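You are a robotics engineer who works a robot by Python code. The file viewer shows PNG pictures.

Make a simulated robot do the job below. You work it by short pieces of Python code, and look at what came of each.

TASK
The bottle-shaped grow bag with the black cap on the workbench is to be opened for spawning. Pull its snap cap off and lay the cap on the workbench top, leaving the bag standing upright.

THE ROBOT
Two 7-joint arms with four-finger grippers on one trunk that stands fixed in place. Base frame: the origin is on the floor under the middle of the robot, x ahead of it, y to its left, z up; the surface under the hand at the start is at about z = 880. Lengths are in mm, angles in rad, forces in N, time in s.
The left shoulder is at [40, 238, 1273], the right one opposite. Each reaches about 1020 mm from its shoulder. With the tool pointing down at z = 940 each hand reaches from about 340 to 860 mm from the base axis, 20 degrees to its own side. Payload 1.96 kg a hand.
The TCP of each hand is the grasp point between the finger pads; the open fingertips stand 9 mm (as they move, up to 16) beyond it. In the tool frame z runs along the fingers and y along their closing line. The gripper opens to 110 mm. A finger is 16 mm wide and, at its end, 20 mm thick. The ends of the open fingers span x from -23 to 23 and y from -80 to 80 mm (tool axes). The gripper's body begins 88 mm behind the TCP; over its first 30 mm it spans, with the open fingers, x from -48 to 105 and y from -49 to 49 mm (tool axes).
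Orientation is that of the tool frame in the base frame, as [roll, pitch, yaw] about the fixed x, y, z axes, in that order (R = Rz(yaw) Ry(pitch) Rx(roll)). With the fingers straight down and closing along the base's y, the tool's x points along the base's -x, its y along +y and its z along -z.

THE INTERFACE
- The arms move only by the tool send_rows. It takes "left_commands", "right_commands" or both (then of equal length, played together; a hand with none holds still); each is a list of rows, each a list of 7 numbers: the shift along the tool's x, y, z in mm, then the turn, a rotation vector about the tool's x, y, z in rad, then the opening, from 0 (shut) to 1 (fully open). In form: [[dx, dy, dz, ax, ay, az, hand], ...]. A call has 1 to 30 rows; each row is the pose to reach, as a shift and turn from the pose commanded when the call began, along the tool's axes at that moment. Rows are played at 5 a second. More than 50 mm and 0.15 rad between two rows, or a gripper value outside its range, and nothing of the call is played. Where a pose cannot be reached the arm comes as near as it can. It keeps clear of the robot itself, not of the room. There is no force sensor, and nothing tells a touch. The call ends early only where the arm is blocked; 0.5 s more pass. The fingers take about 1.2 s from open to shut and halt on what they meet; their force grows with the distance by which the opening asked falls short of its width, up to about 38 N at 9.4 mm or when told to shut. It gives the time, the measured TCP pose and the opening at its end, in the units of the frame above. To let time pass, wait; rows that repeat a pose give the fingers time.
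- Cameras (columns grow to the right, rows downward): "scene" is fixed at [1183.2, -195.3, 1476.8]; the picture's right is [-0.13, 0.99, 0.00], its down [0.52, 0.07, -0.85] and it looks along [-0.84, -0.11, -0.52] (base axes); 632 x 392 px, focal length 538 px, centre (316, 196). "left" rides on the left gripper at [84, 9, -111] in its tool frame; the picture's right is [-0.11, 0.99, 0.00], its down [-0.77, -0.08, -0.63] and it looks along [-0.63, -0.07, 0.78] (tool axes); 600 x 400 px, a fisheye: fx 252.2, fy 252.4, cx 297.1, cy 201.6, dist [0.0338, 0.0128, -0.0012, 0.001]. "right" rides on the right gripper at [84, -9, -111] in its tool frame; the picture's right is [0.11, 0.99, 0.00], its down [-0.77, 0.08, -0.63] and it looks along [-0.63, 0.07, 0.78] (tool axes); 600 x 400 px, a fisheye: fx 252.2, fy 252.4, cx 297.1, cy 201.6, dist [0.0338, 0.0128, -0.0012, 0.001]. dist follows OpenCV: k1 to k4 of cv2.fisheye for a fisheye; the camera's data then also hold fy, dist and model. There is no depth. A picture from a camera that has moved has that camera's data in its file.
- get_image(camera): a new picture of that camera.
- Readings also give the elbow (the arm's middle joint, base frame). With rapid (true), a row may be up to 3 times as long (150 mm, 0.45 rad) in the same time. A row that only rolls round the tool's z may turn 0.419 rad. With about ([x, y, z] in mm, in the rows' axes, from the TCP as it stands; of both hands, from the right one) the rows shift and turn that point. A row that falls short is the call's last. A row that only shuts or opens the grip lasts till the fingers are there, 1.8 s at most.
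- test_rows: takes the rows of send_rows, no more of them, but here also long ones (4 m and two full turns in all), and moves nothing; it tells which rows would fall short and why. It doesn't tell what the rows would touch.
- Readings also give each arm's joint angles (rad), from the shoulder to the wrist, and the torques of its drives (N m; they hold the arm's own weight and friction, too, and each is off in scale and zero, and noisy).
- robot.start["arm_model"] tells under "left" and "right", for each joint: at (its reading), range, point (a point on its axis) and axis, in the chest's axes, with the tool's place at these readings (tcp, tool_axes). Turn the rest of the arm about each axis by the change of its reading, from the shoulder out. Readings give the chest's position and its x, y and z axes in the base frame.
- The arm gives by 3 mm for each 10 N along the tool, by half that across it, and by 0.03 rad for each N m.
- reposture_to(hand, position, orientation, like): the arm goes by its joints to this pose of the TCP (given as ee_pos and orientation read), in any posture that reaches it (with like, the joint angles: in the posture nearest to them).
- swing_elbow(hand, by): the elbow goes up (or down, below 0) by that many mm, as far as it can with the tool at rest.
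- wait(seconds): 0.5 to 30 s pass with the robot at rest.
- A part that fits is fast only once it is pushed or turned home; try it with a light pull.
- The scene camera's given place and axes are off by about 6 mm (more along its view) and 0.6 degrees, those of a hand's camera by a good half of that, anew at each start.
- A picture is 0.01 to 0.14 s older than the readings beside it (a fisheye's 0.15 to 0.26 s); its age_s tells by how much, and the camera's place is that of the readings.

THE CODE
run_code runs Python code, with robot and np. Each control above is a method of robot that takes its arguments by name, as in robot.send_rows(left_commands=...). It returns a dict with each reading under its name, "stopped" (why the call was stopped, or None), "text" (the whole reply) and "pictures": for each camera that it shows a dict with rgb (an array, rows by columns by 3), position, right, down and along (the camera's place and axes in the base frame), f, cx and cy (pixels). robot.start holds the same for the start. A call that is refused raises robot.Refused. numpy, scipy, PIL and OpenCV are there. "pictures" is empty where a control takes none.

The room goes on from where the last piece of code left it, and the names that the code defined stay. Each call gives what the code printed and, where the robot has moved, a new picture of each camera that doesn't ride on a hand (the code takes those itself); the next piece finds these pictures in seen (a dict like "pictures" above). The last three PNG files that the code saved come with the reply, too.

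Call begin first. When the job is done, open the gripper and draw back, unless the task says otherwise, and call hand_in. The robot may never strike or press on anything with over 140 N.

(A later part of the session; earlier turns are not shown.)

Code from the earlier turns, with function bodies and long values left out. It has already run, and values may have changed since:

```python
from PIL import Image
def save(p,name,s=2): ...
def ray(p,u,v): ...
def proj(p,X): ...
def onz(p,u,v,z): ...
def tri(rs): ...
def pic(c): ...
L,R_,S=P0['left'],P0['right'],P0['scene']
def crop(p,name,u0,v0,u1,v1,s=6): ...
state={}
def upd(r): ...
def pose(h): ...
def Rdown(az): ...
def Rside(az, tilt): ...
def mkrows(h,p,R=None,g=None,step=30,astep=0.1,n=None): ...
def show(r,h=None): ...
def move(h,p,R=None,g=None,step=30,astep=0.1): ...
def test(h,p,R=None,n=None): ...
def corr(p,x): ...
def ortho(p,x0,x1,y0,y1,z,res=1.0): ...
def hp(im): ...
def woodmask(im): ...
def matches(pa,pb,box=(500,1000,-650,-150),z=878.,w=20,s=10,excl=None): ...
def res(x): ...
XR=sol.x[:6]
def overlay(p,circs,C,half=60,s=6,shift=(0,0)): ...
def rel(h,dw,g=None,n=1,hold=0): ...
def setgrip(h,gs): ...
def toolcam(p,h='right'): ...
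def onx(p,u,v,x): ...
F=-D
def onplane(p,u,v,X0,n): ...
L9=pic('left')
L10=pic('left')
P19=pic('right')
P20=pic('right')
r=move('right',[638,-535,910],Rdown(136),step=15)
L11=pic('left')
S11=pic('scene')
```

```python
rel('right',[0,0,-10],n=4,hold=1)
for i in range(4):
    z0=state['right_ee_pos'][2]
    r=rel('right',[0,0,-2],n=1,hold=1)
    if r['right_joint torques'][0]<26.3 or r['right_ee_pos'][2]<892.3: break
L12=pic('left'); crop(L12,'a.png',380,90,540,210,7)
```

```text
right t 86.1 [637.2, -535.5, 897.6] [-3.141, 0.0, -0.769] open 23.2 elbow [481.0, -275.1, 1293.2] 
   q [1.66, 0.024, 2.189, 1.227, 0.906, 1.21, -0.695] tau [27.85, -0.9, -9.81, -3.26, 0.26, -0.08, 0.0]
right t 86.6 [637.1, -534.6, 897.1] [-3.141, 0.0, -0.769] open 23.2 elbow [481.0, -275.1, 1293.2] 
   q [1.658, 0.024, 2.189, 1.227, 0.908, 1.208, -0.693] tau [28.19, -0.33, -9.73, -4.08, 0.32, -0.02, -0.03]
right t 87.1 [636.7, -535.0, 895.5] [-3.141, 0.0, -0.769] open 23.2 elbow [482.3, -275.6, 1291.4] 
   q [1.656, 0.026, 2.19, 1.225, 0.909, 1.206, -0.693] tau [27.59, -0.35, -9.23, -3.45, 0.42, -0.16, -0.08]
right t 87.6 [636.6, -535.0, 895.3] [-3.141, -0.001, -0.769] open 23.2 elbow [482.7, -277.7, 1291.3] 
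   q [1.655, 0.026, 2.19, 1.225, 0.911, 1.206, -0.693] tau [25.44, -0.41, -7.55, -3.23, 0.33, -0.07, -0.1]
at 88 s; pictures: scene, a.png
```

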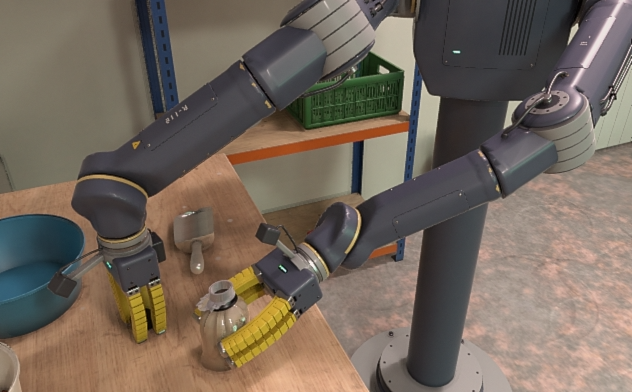

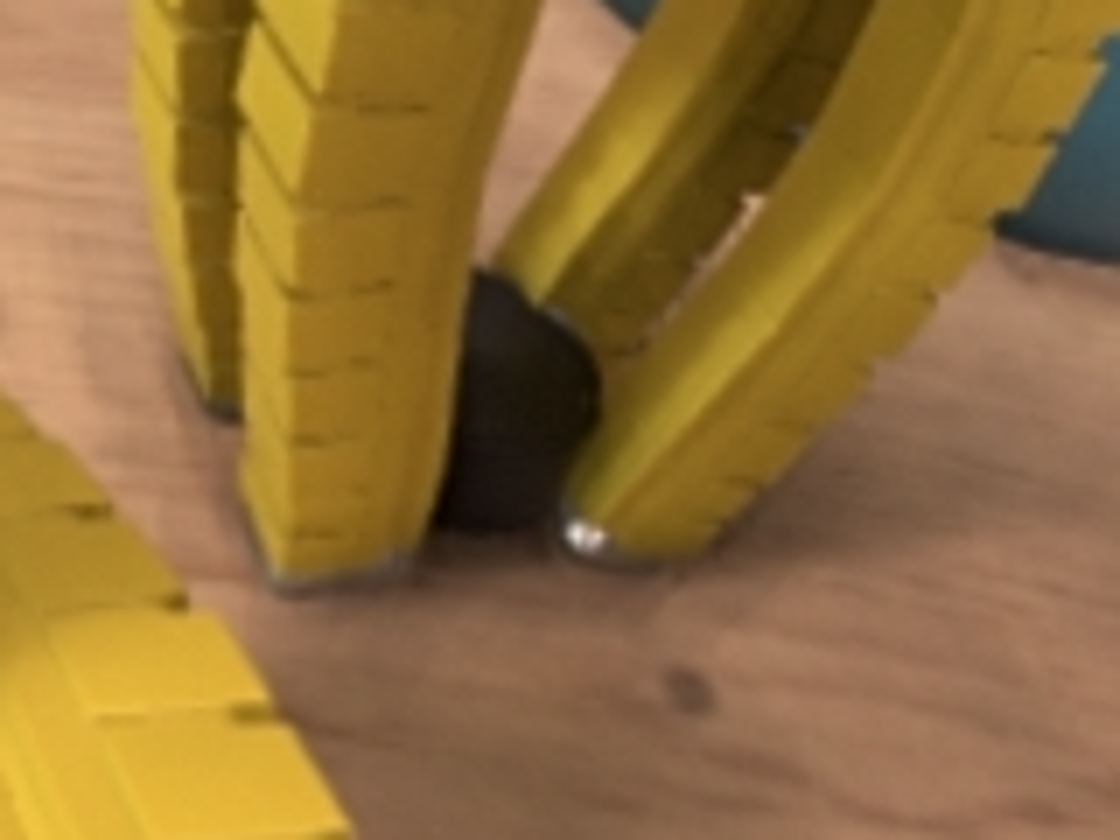

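```python
rel('right',[0,0,2],n=1)
setgrip('right',[0.21,0.25,0.29,0.33,0.38,0.45,0.55])
L13=pic('left'); crop(L13,'a.png',380,90,540,210,7)
rel('right',[0,0,60],n=6)
r=move('right',[638,-535,1080],Rdown(136),step=25)
save(pic('right'),'right.png')
```

```text
right t 88.1 [636.7, -535.0, 895.4] [-3.141, -0.001, -0.769] open 23.2 elbow [482.7, -277.7, 1291.3] 
   q [1.656, 0.026, 2.19, 1.227, 0.911, 1.206, -0.693] tau [27.51, -1.24, -9.26, -2.93, 0.15, 0.09, -0.09]
right t 90.5 [636.9, -534.7, 895.9] [-3.141, -0.001, -0.769] open 61.0 elbow [482.2, -276.6, 1291.6] 
   q [1.656, 0.024, 2.19, 1.227, 0.913, 1.206, -0.695] tau [25.69, -0.84, -7.89, -2.72, 0.24, -0.09, -0.02]
right t 92.1 [636.7, -535.1, 953.1] [-3.141, -0.001, -0.769] open 61.0 elbow [479.2, -266.2, 1333.2] 
   q [1.747, 0.003, 2.154, 1.285, 0.846, 1.269, -0.723] tau [27.79, -1.29, -10.38, -4.85, 0.09, 0.14, -0.01]
right t 93.8 [638.3, -535.7, 1081.7] [3.141, -0.004, -0.769] open 61.0 elbow [460.3, -258.7, 1412.7] 
   q [1.93, -0.023, 2.089, 1.304, 0.648, 1.436, -0.735] tau [27.87, -3.15, -10.23, -5.91, 0.14, 0.15, -0.07]
at 94 s; pictures: scene, a.png, right.png
```

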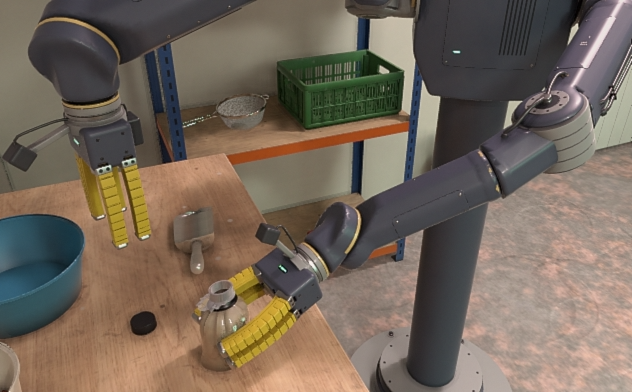

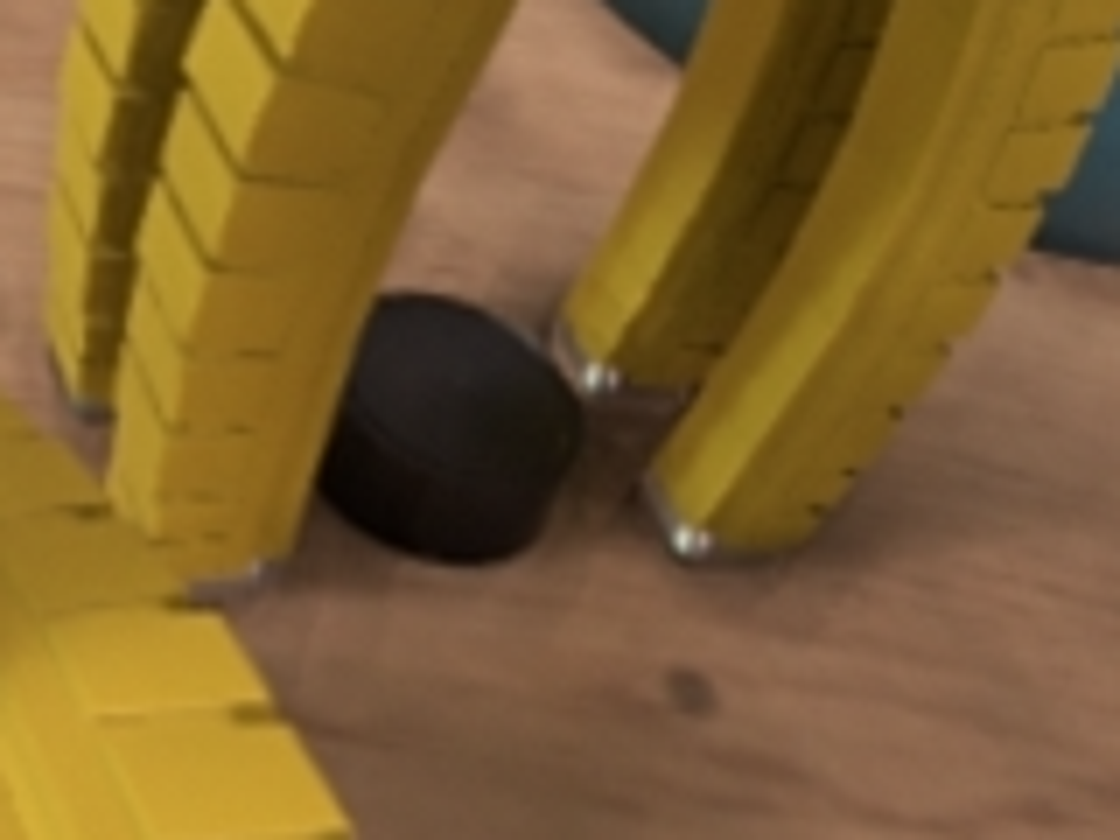

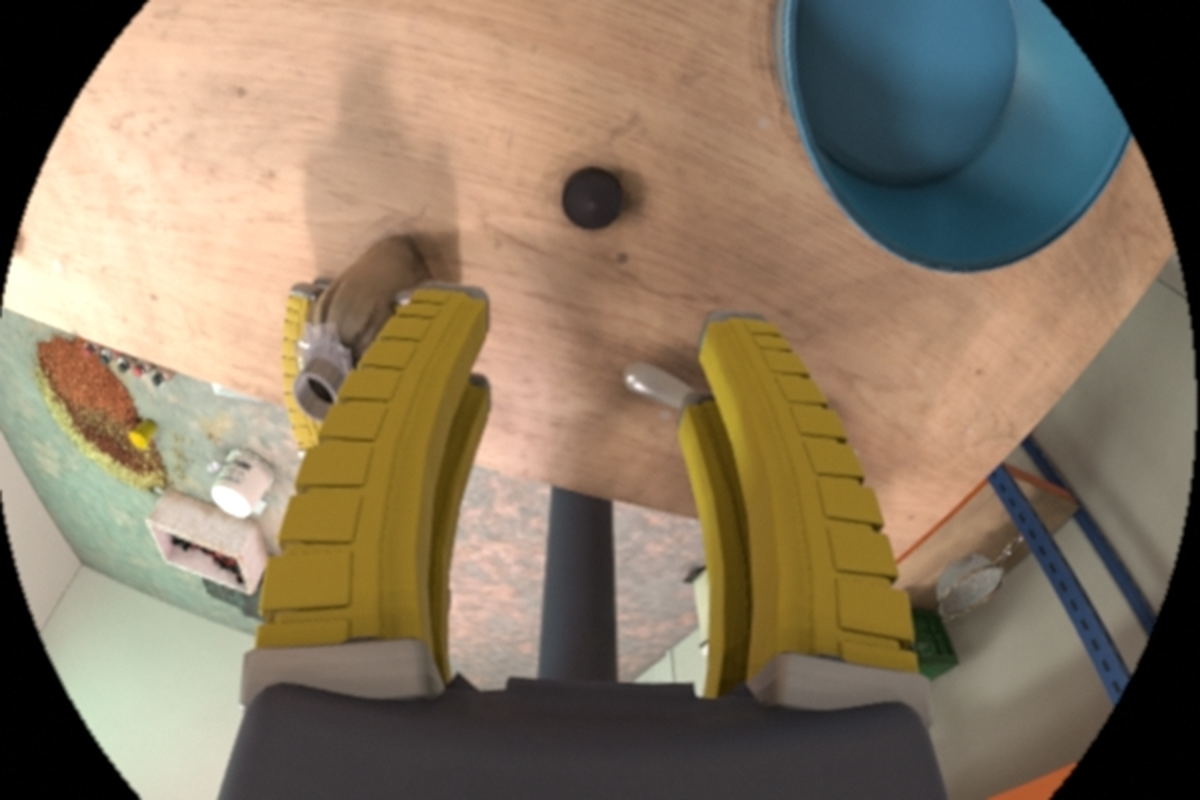

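```python
pL,RL=pose('left')
for d in (20,30,35,40,45,50,60):
    print(d,end=' '); test('left',pL+F*d+[0,0,4],RL,n=6)
```

```text
20 every row is in reach
30 every row is in reach
35 left hand would fall short: row 6 (row 6: joint 2 at its end (1 is at the shoulder); short by 8.0 mm and 0.0 rad; no clear posture reaches the last pose from here)
40 left hand would fall short: row 5, 6 (row 5: joint 2 at its end (1 is at the shoulder); short by 6.0 mm and 0.0 rad; no clear posture reaches the last pose from here)
45 left hand would fall short: row 4, 5, 6 (row 4: joint 2 at its end (1 is at the shoulder); short by 4.0 mm and 0.0 rad; no clear posture reaches the last pose from here)
50 left hand would fall short: row 4, 5, 6 (row 4: joint 2 at its end (1 is at the shoulder); short by 7.0 mm and 0.0 rad; no clear posture reaches the last pose from here)
60 left hand would fall short: row 3, 4, 5, 6 (row 3: joint 2 at its end (1 is at the shoulder); short by 5.0 mm and 0.0 rad; no clear posture reaches the last pose from here)
at 94 s; pictures: scene
```

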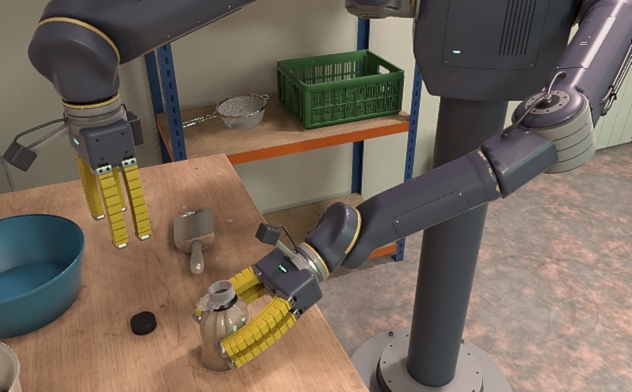

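```python
setgrip('left',[0.5,0.57,0.64,0.72,0.85,1.0])
save(pic('left'),'a.png')
r=move('left',pL-F*90+[0,0,12],RL,step=10)
r=move('left',[500,-200,1030],RL,step=25)
r=move('right',[679,-390.5,1080],Rdown(136),g=1.0,step=25)
r=upd(robot.wait(seconds=0.5)); show(r,'right')
P21=pic('right'); pc=corr(P21,XR)
C=np.array([679,-390,1012.])
Image.fromarray(overlay(pc,[(C,15.5,'red'),(C-[0,0,54],35,'blue')],C,half=80,s=6)).save('b.png')
```

```text
left t 95.7 [683.4, -395.5, 930.2] [3.137, -1.251, -0.769] open 109.7 elbow [422.2, 53.0, 1146.9] 
   q [1.29, -0.368, -2.026, 0.904, 0.049, -0.613, -1.093] tau [19.51, -4.38, 11.87, -2.96, -0.61, -0.52, 0.1]
left t 98.2 [617.5, -332.0, 942.4] [3.122, -1.258, -0.754] open 109.7 elbow [453.1, 137.4, 1147.8] 
   q [1.307, -0.162, -1.969, 1.388, 0.115, -0.951, -1.07] tau [19.4, -3.61, 15.31, -0.77, -1.07, -0.59, 0.12]
left t 100.2 [499.6, -198.8, 1029.3] [3.123, -1.261, -0.756] open 109.9 elbow [470.6, 264.9, 1168.7] 
   q [1.354, 0.136, -1.878, 2.112, 0.333, -1.457, -1.073] tau [17.05, -1.51, 15.8, 1.57, -1.4, -0.47, 0.13]
right t 102.0 [678.3, -389.8, 1079.5] [3.141, -0.004, -0.771] open 110.3 elbow [452.4, -147.1, 1407.0] 
   q [1.92, -0.274, 2.112, 1.354, 0.702, 1.466, -0.565] tau [27.76, -0.07, -10.34, -6.05, 0.37, 0.14, -0.09]
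right t 102.5 [678.5, -389.3, 1079.7] [-3.14, -0.002, -0.769] open 110.3 elbow [453.1, -147.2, 1408.5] 
   q [1.92, -0.272, 2.114, 1.354, 0.7, 1.468, -0.567] tau [28.43, 0.08, -10.97, -5.31, 0.2, 0.06, -0.03]
at 102 s; pictures: scene, a.png, b.png
```

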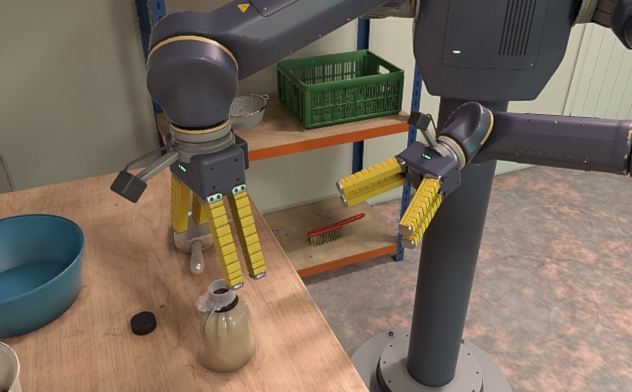

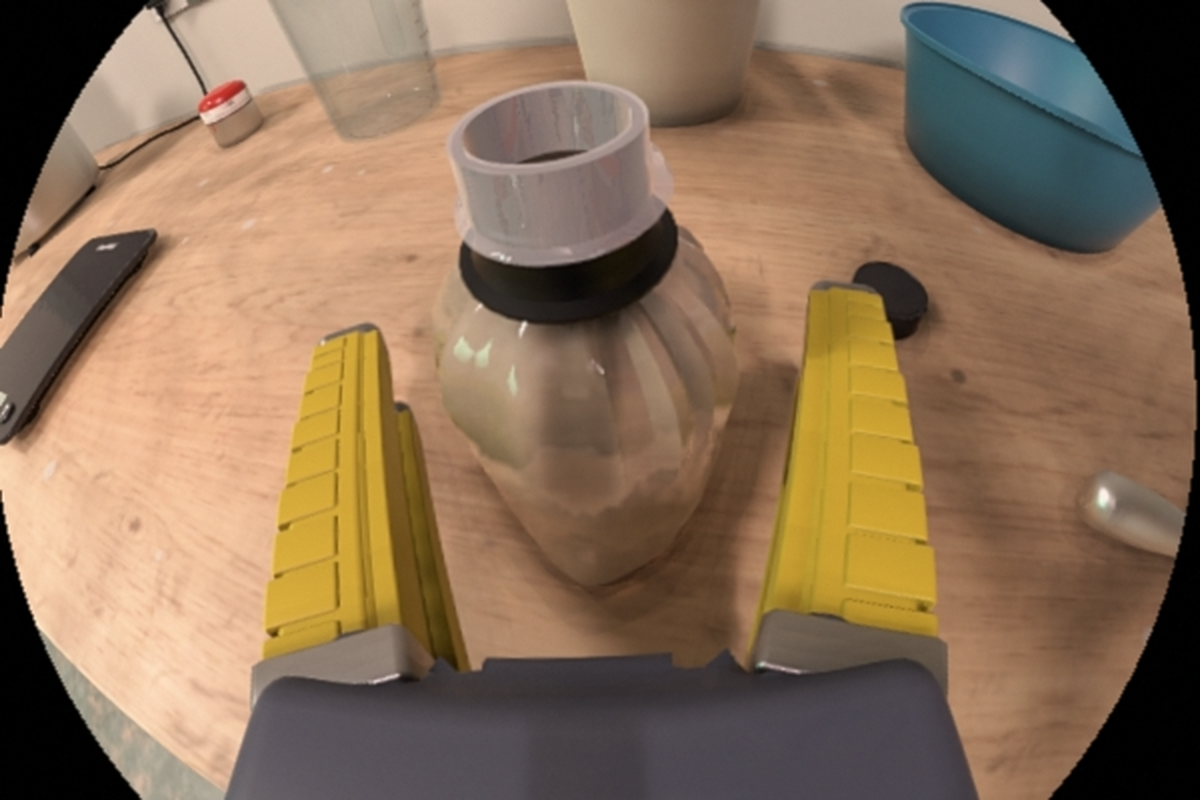

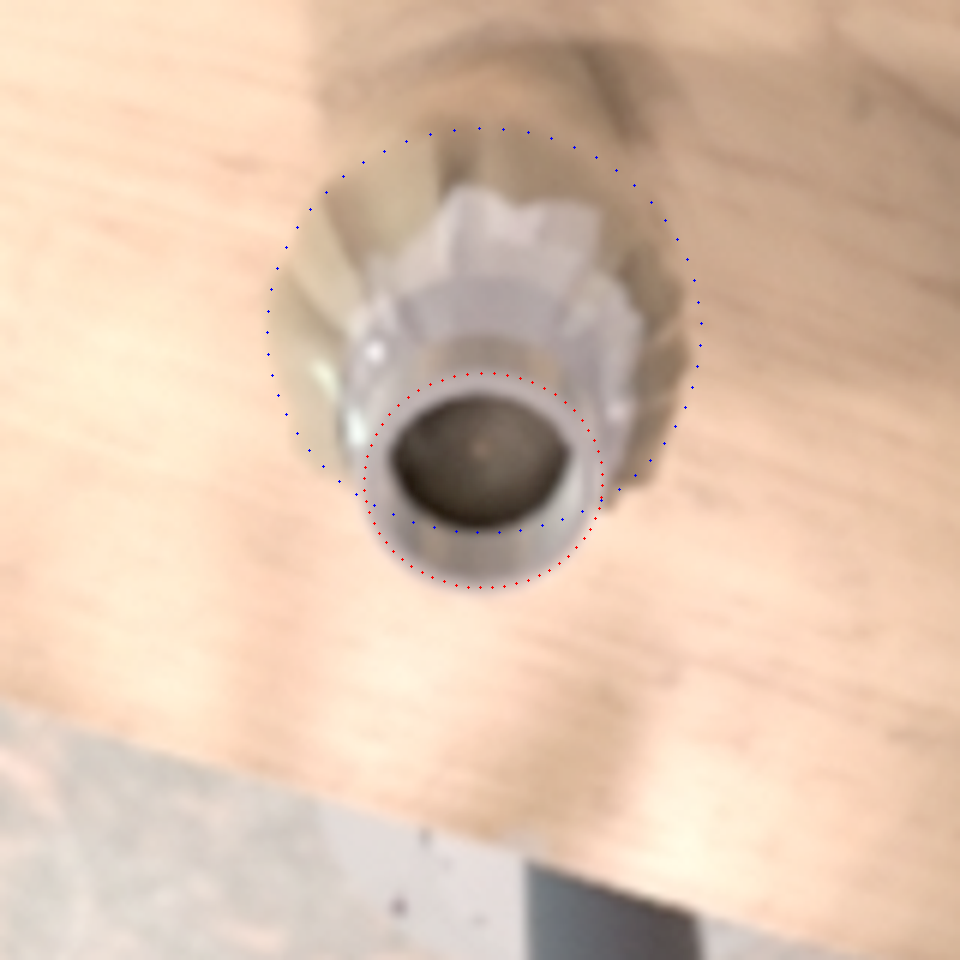

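```python
r=move('right',[679.3,-389.5,1005],Rdown(136),step=12)
r=move('right',[679.3,-389.5,945],Rdown(136),step=8)
setgrip('right',[0.8,0.7,0.62,0.55,0.48,0.48])
zg=state['right_ee_pos'][2]; pg=np.array(state['right_ee_pos'])
Pa=pic('right')
rel('right',[0,0,6],n=3,hold=3)
Pb=pic('right')
Image.fromarray(np.hstack([Pa['rgb'][60:350,180:420],Pb['rgb'][60:350,180:420]])).resize((1440,870),Image.BICUBIC).save('a.png')
```

```text
right t 104.3 [681.5, -389.6, 1004.3] [3.137, 0.007, -0.772] open 110.3 elbow [466.5, -149.2, 1356.4] 
   q [1.803, -0.262, 2.121, 1.333, 0.81, 1.386, -0.553] tau [28.95, -0.41, -11.15, -3.53, 0.31, -0.08, -0.05]
right t 106.3 [678.0, -388.6, 944.1] [-3.141, 0.0, -0.763] open 110.3 elbow [475.2, -153.2, 1321.4] 
   q [1.724, -0.251, 2.154, 1.326, 0.906, 1.286, -0.552] tau [28.69, -0.58, -10.86, -3.95, 0.34, -0.11, 0.01]
right t 108.6 [678.0, -388.7, 944.3] [-3.141, 0.0, -0.764] open 56.3 elbow [475.2, -153.2, 1321.4] 
   q [1.724, -0.251, 2.152, 1.326, 0.906, 1.288, -0.552] tau [28.02, 0.32, -10.16, -3.65, 0.33, 0.02, -0.08]
right t 109.9 [677.1, -390.1, 949.0] [-3.141, 0.0, -0.763] open 56.0 elbow [473.0, -154.1, 1322.9] 
   q [1.733, -0.253, 2.15, 1.33, 0.901, 1.293, -0.555] tau [29.65, 0.2, -11.91, -4.11, 0.17, 0.04, -0.03]
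at 110 s; pictures: scene, a.png
```

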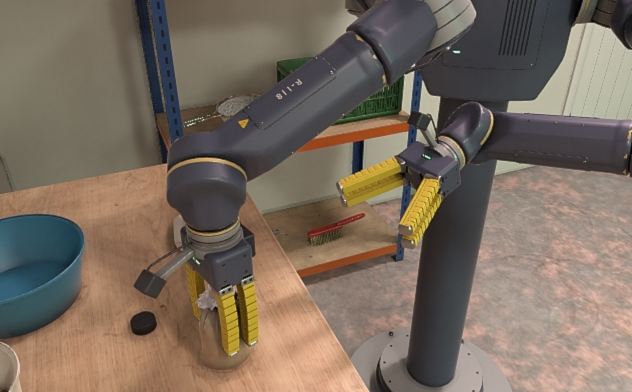

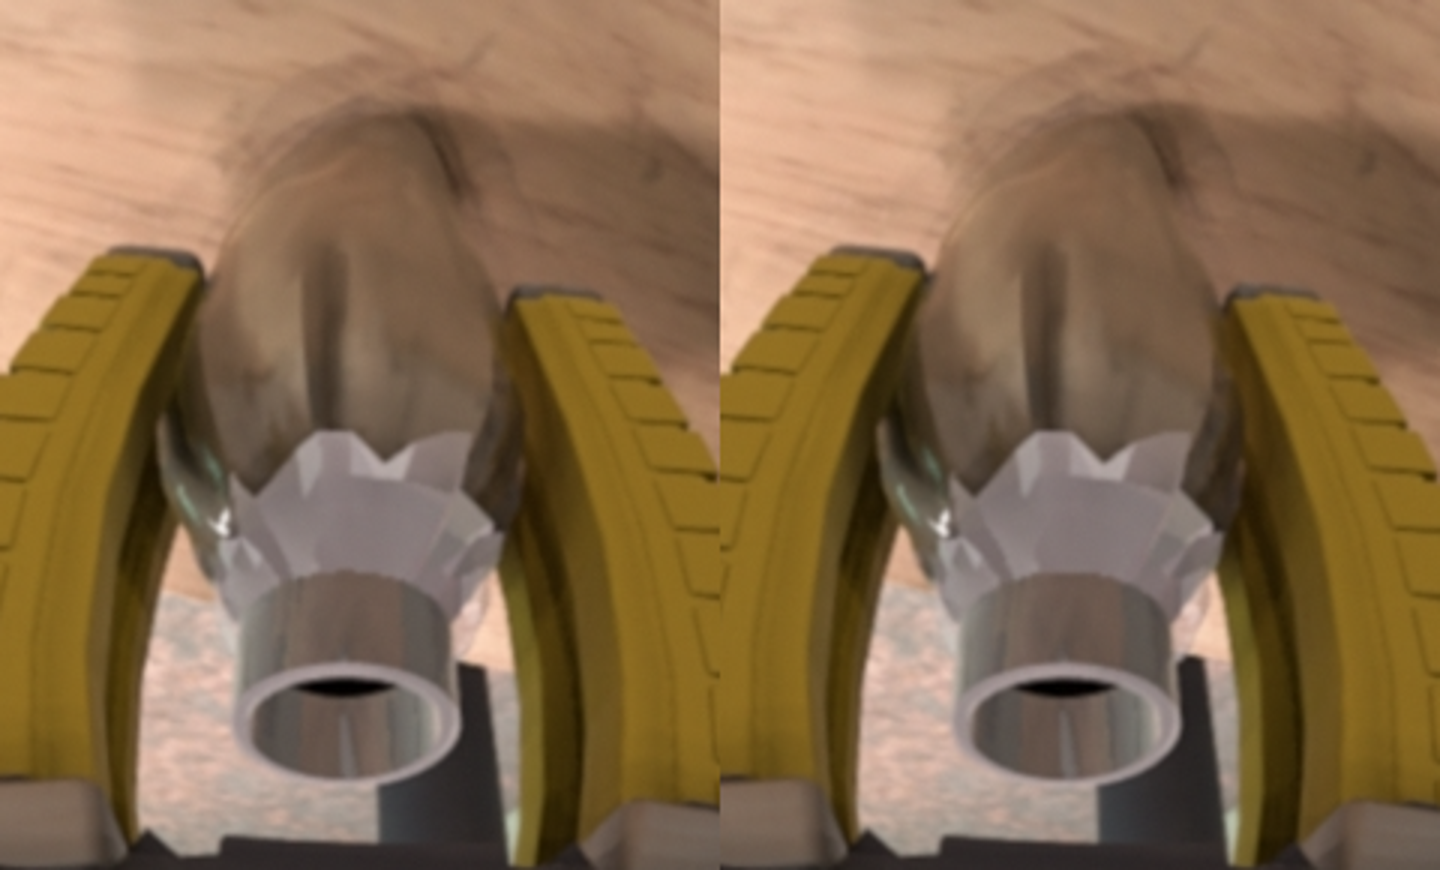

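```python
r=move('right',[728.5,-435.5,951.5],Rdown(136),step=6)
rel('right',[0,0,zg-0.8-state['right_ee_pos'][2]],n=5,hold=1)
save(pic('right'),'a.png')
setgrip('right',[0.55,0.62,0.7,1.0])
rel('right',[0,0,100],n=9)
save(pic('right'),'right.png')
```

```text
right t 112.6 [730.3, -435.5, 953.6] [-3.135, -0.004, -0.767] open 56.0 elbow [483.4, -221.3, 1294.2] 
   q [1.66, -0.103, 2.093, 1.009, 0.805, 1.412, -0.447] tau [31.4, -0.8, -9.8, -4.43, 0.25, 0.05, -0.04]
right t 113.9 [729.3, -434.2, 946.1] [-3.135, -0.005, -0.769] open 56.5 elbow [484.4, -220.5, 1286.9] 
   q [1.648, -0.101, 2.094, 1.004, 0.817, 1.4, -0.443] tau [29.08, 0.27, -8.98, -4.31, 0.25, -0.03, -0.01]
right t 115.9 [729.2, -433.9, 942.6] [-3.137, -0.004, -0.769] open 109.9 elbow [481.0, -220.6, 1290.7] 
   q [1.644, -0.101, 2.093, 1.0, 0.817, 1.4, -0.44] tau [30.23, -0.38, -8.93, -4.35, 0.26, 0.02, -0.04]
right t 118.1 [728.6, -433.7, 1042.9] [-3.137, -0.005, -0.769] open 109.4 elbow [476.8, -215.7, 1356.0] 
   q [1.791, -0.122, 2.073, 1.051, 0.689, 1.525, -0.487] tau [29.73, -0.97, -9.7, -5.59, 0.15, 0.12, -0.07]
at 118 s; pictures: scene, a.png, right.png
```

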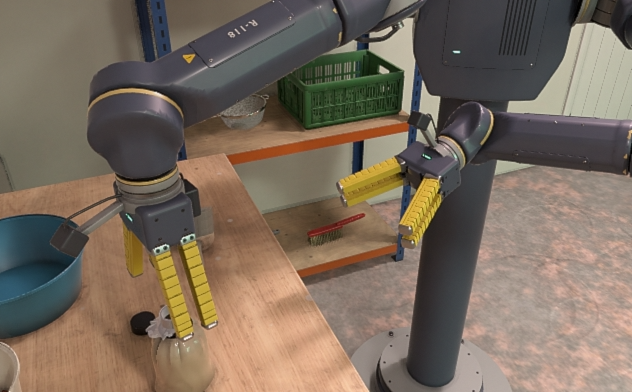

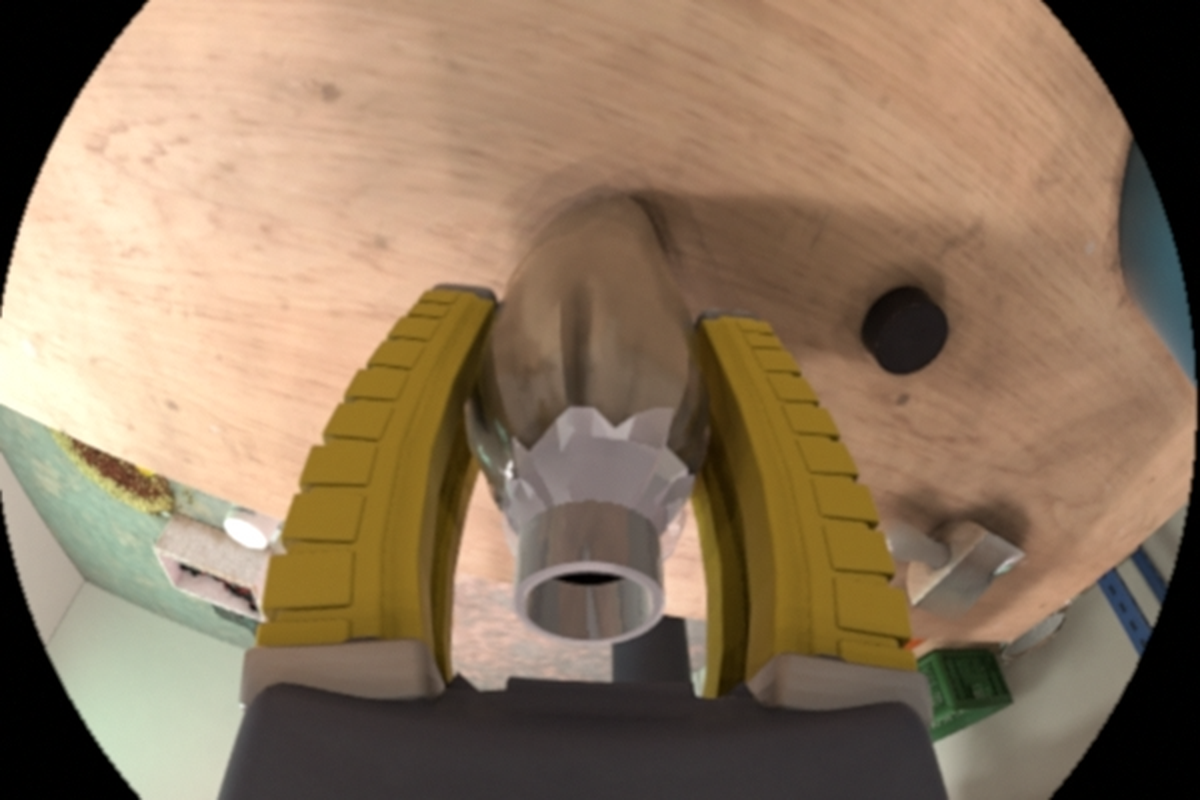

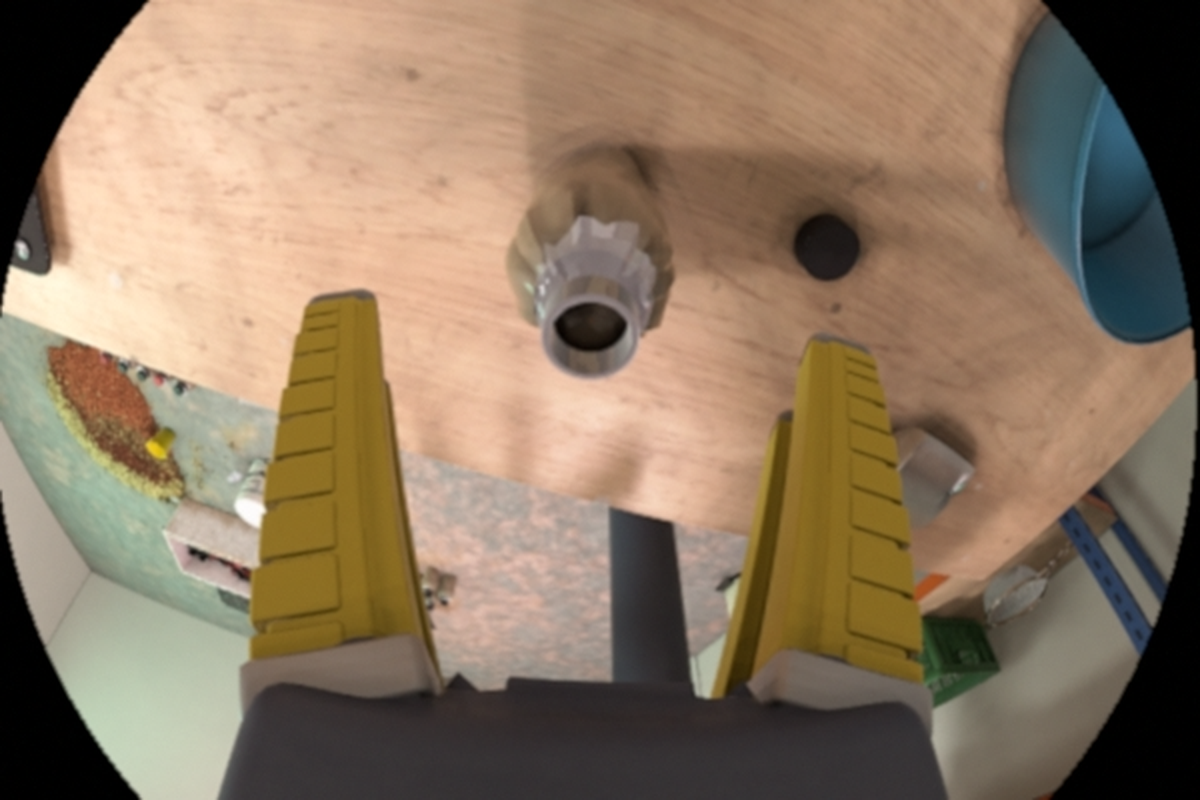

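```python
rel('right',[0,0,60],n=3)
r=move('right',[540,-520,1220],Rdown(136),step=25)
r=upd(robot.wait(seconds=2))
Lf=pic('left'); save(Lf,'left.png'); Sf=pic('scene')
Image.fromarray(np.hstack([S['rgb'][140:392,0:330],Sf['rgb'][140:392,0:330]])).resize((1650,630),Image.BICUBIC).save('a.png')
```

```text
right t 119.0 [730.2, -434.6, 1104.8] [-3.137, -0.005, -0.769] open 109.4 elbow [466.0, -213.8, 1386.7] 
   q [1.864, -0.119, 2.044, 1.026, 0.602, 1.634, -0.508] tau [29.01, -0.6, -9.49, -6.16, 0.12, 0.13, 0.0]
right t 121.5 [541.5, -521.7, 1216.3] [-3.139, 0.002, -0.769] open 109.9 elbow [403.8, -216.2, 1527.0] 
   q [2.213, -0.119, 2.011, 1.599, 0.469, 1.513, -0.904] tau [23.36, -3.74, -10.34, -7.96, 0.11, 0.1, -0.03]
at 123 s; pictures: scene, left.png, a.png
```

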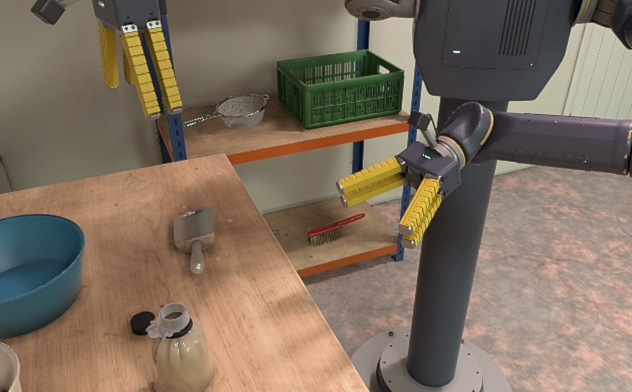

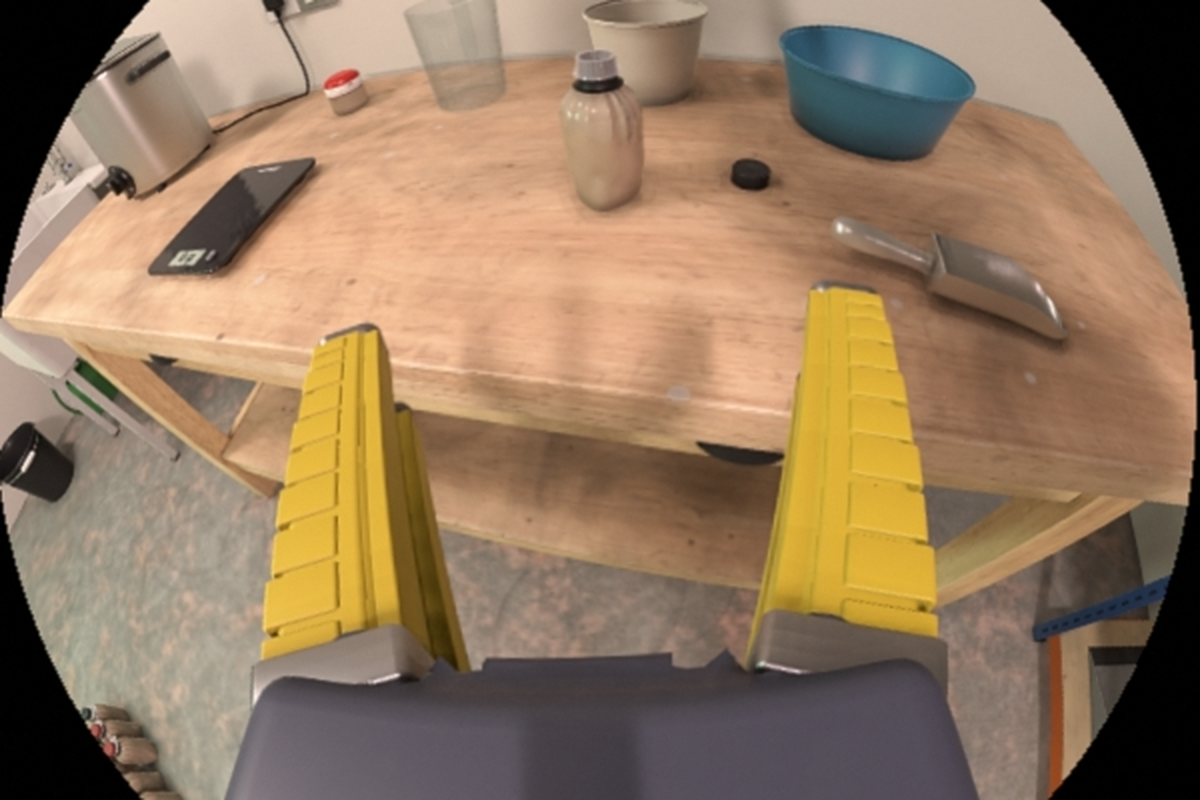

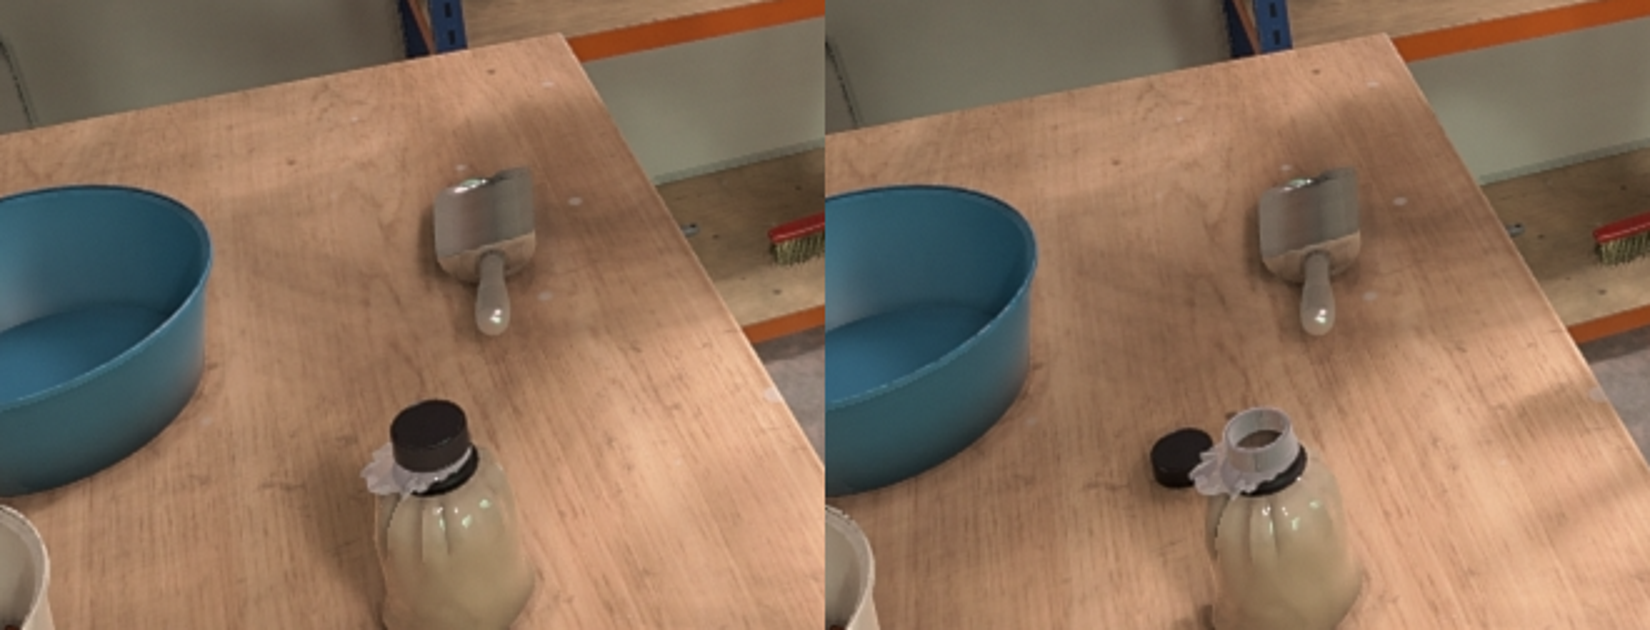

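Request:
hand_in()

```text
Handed in.
```

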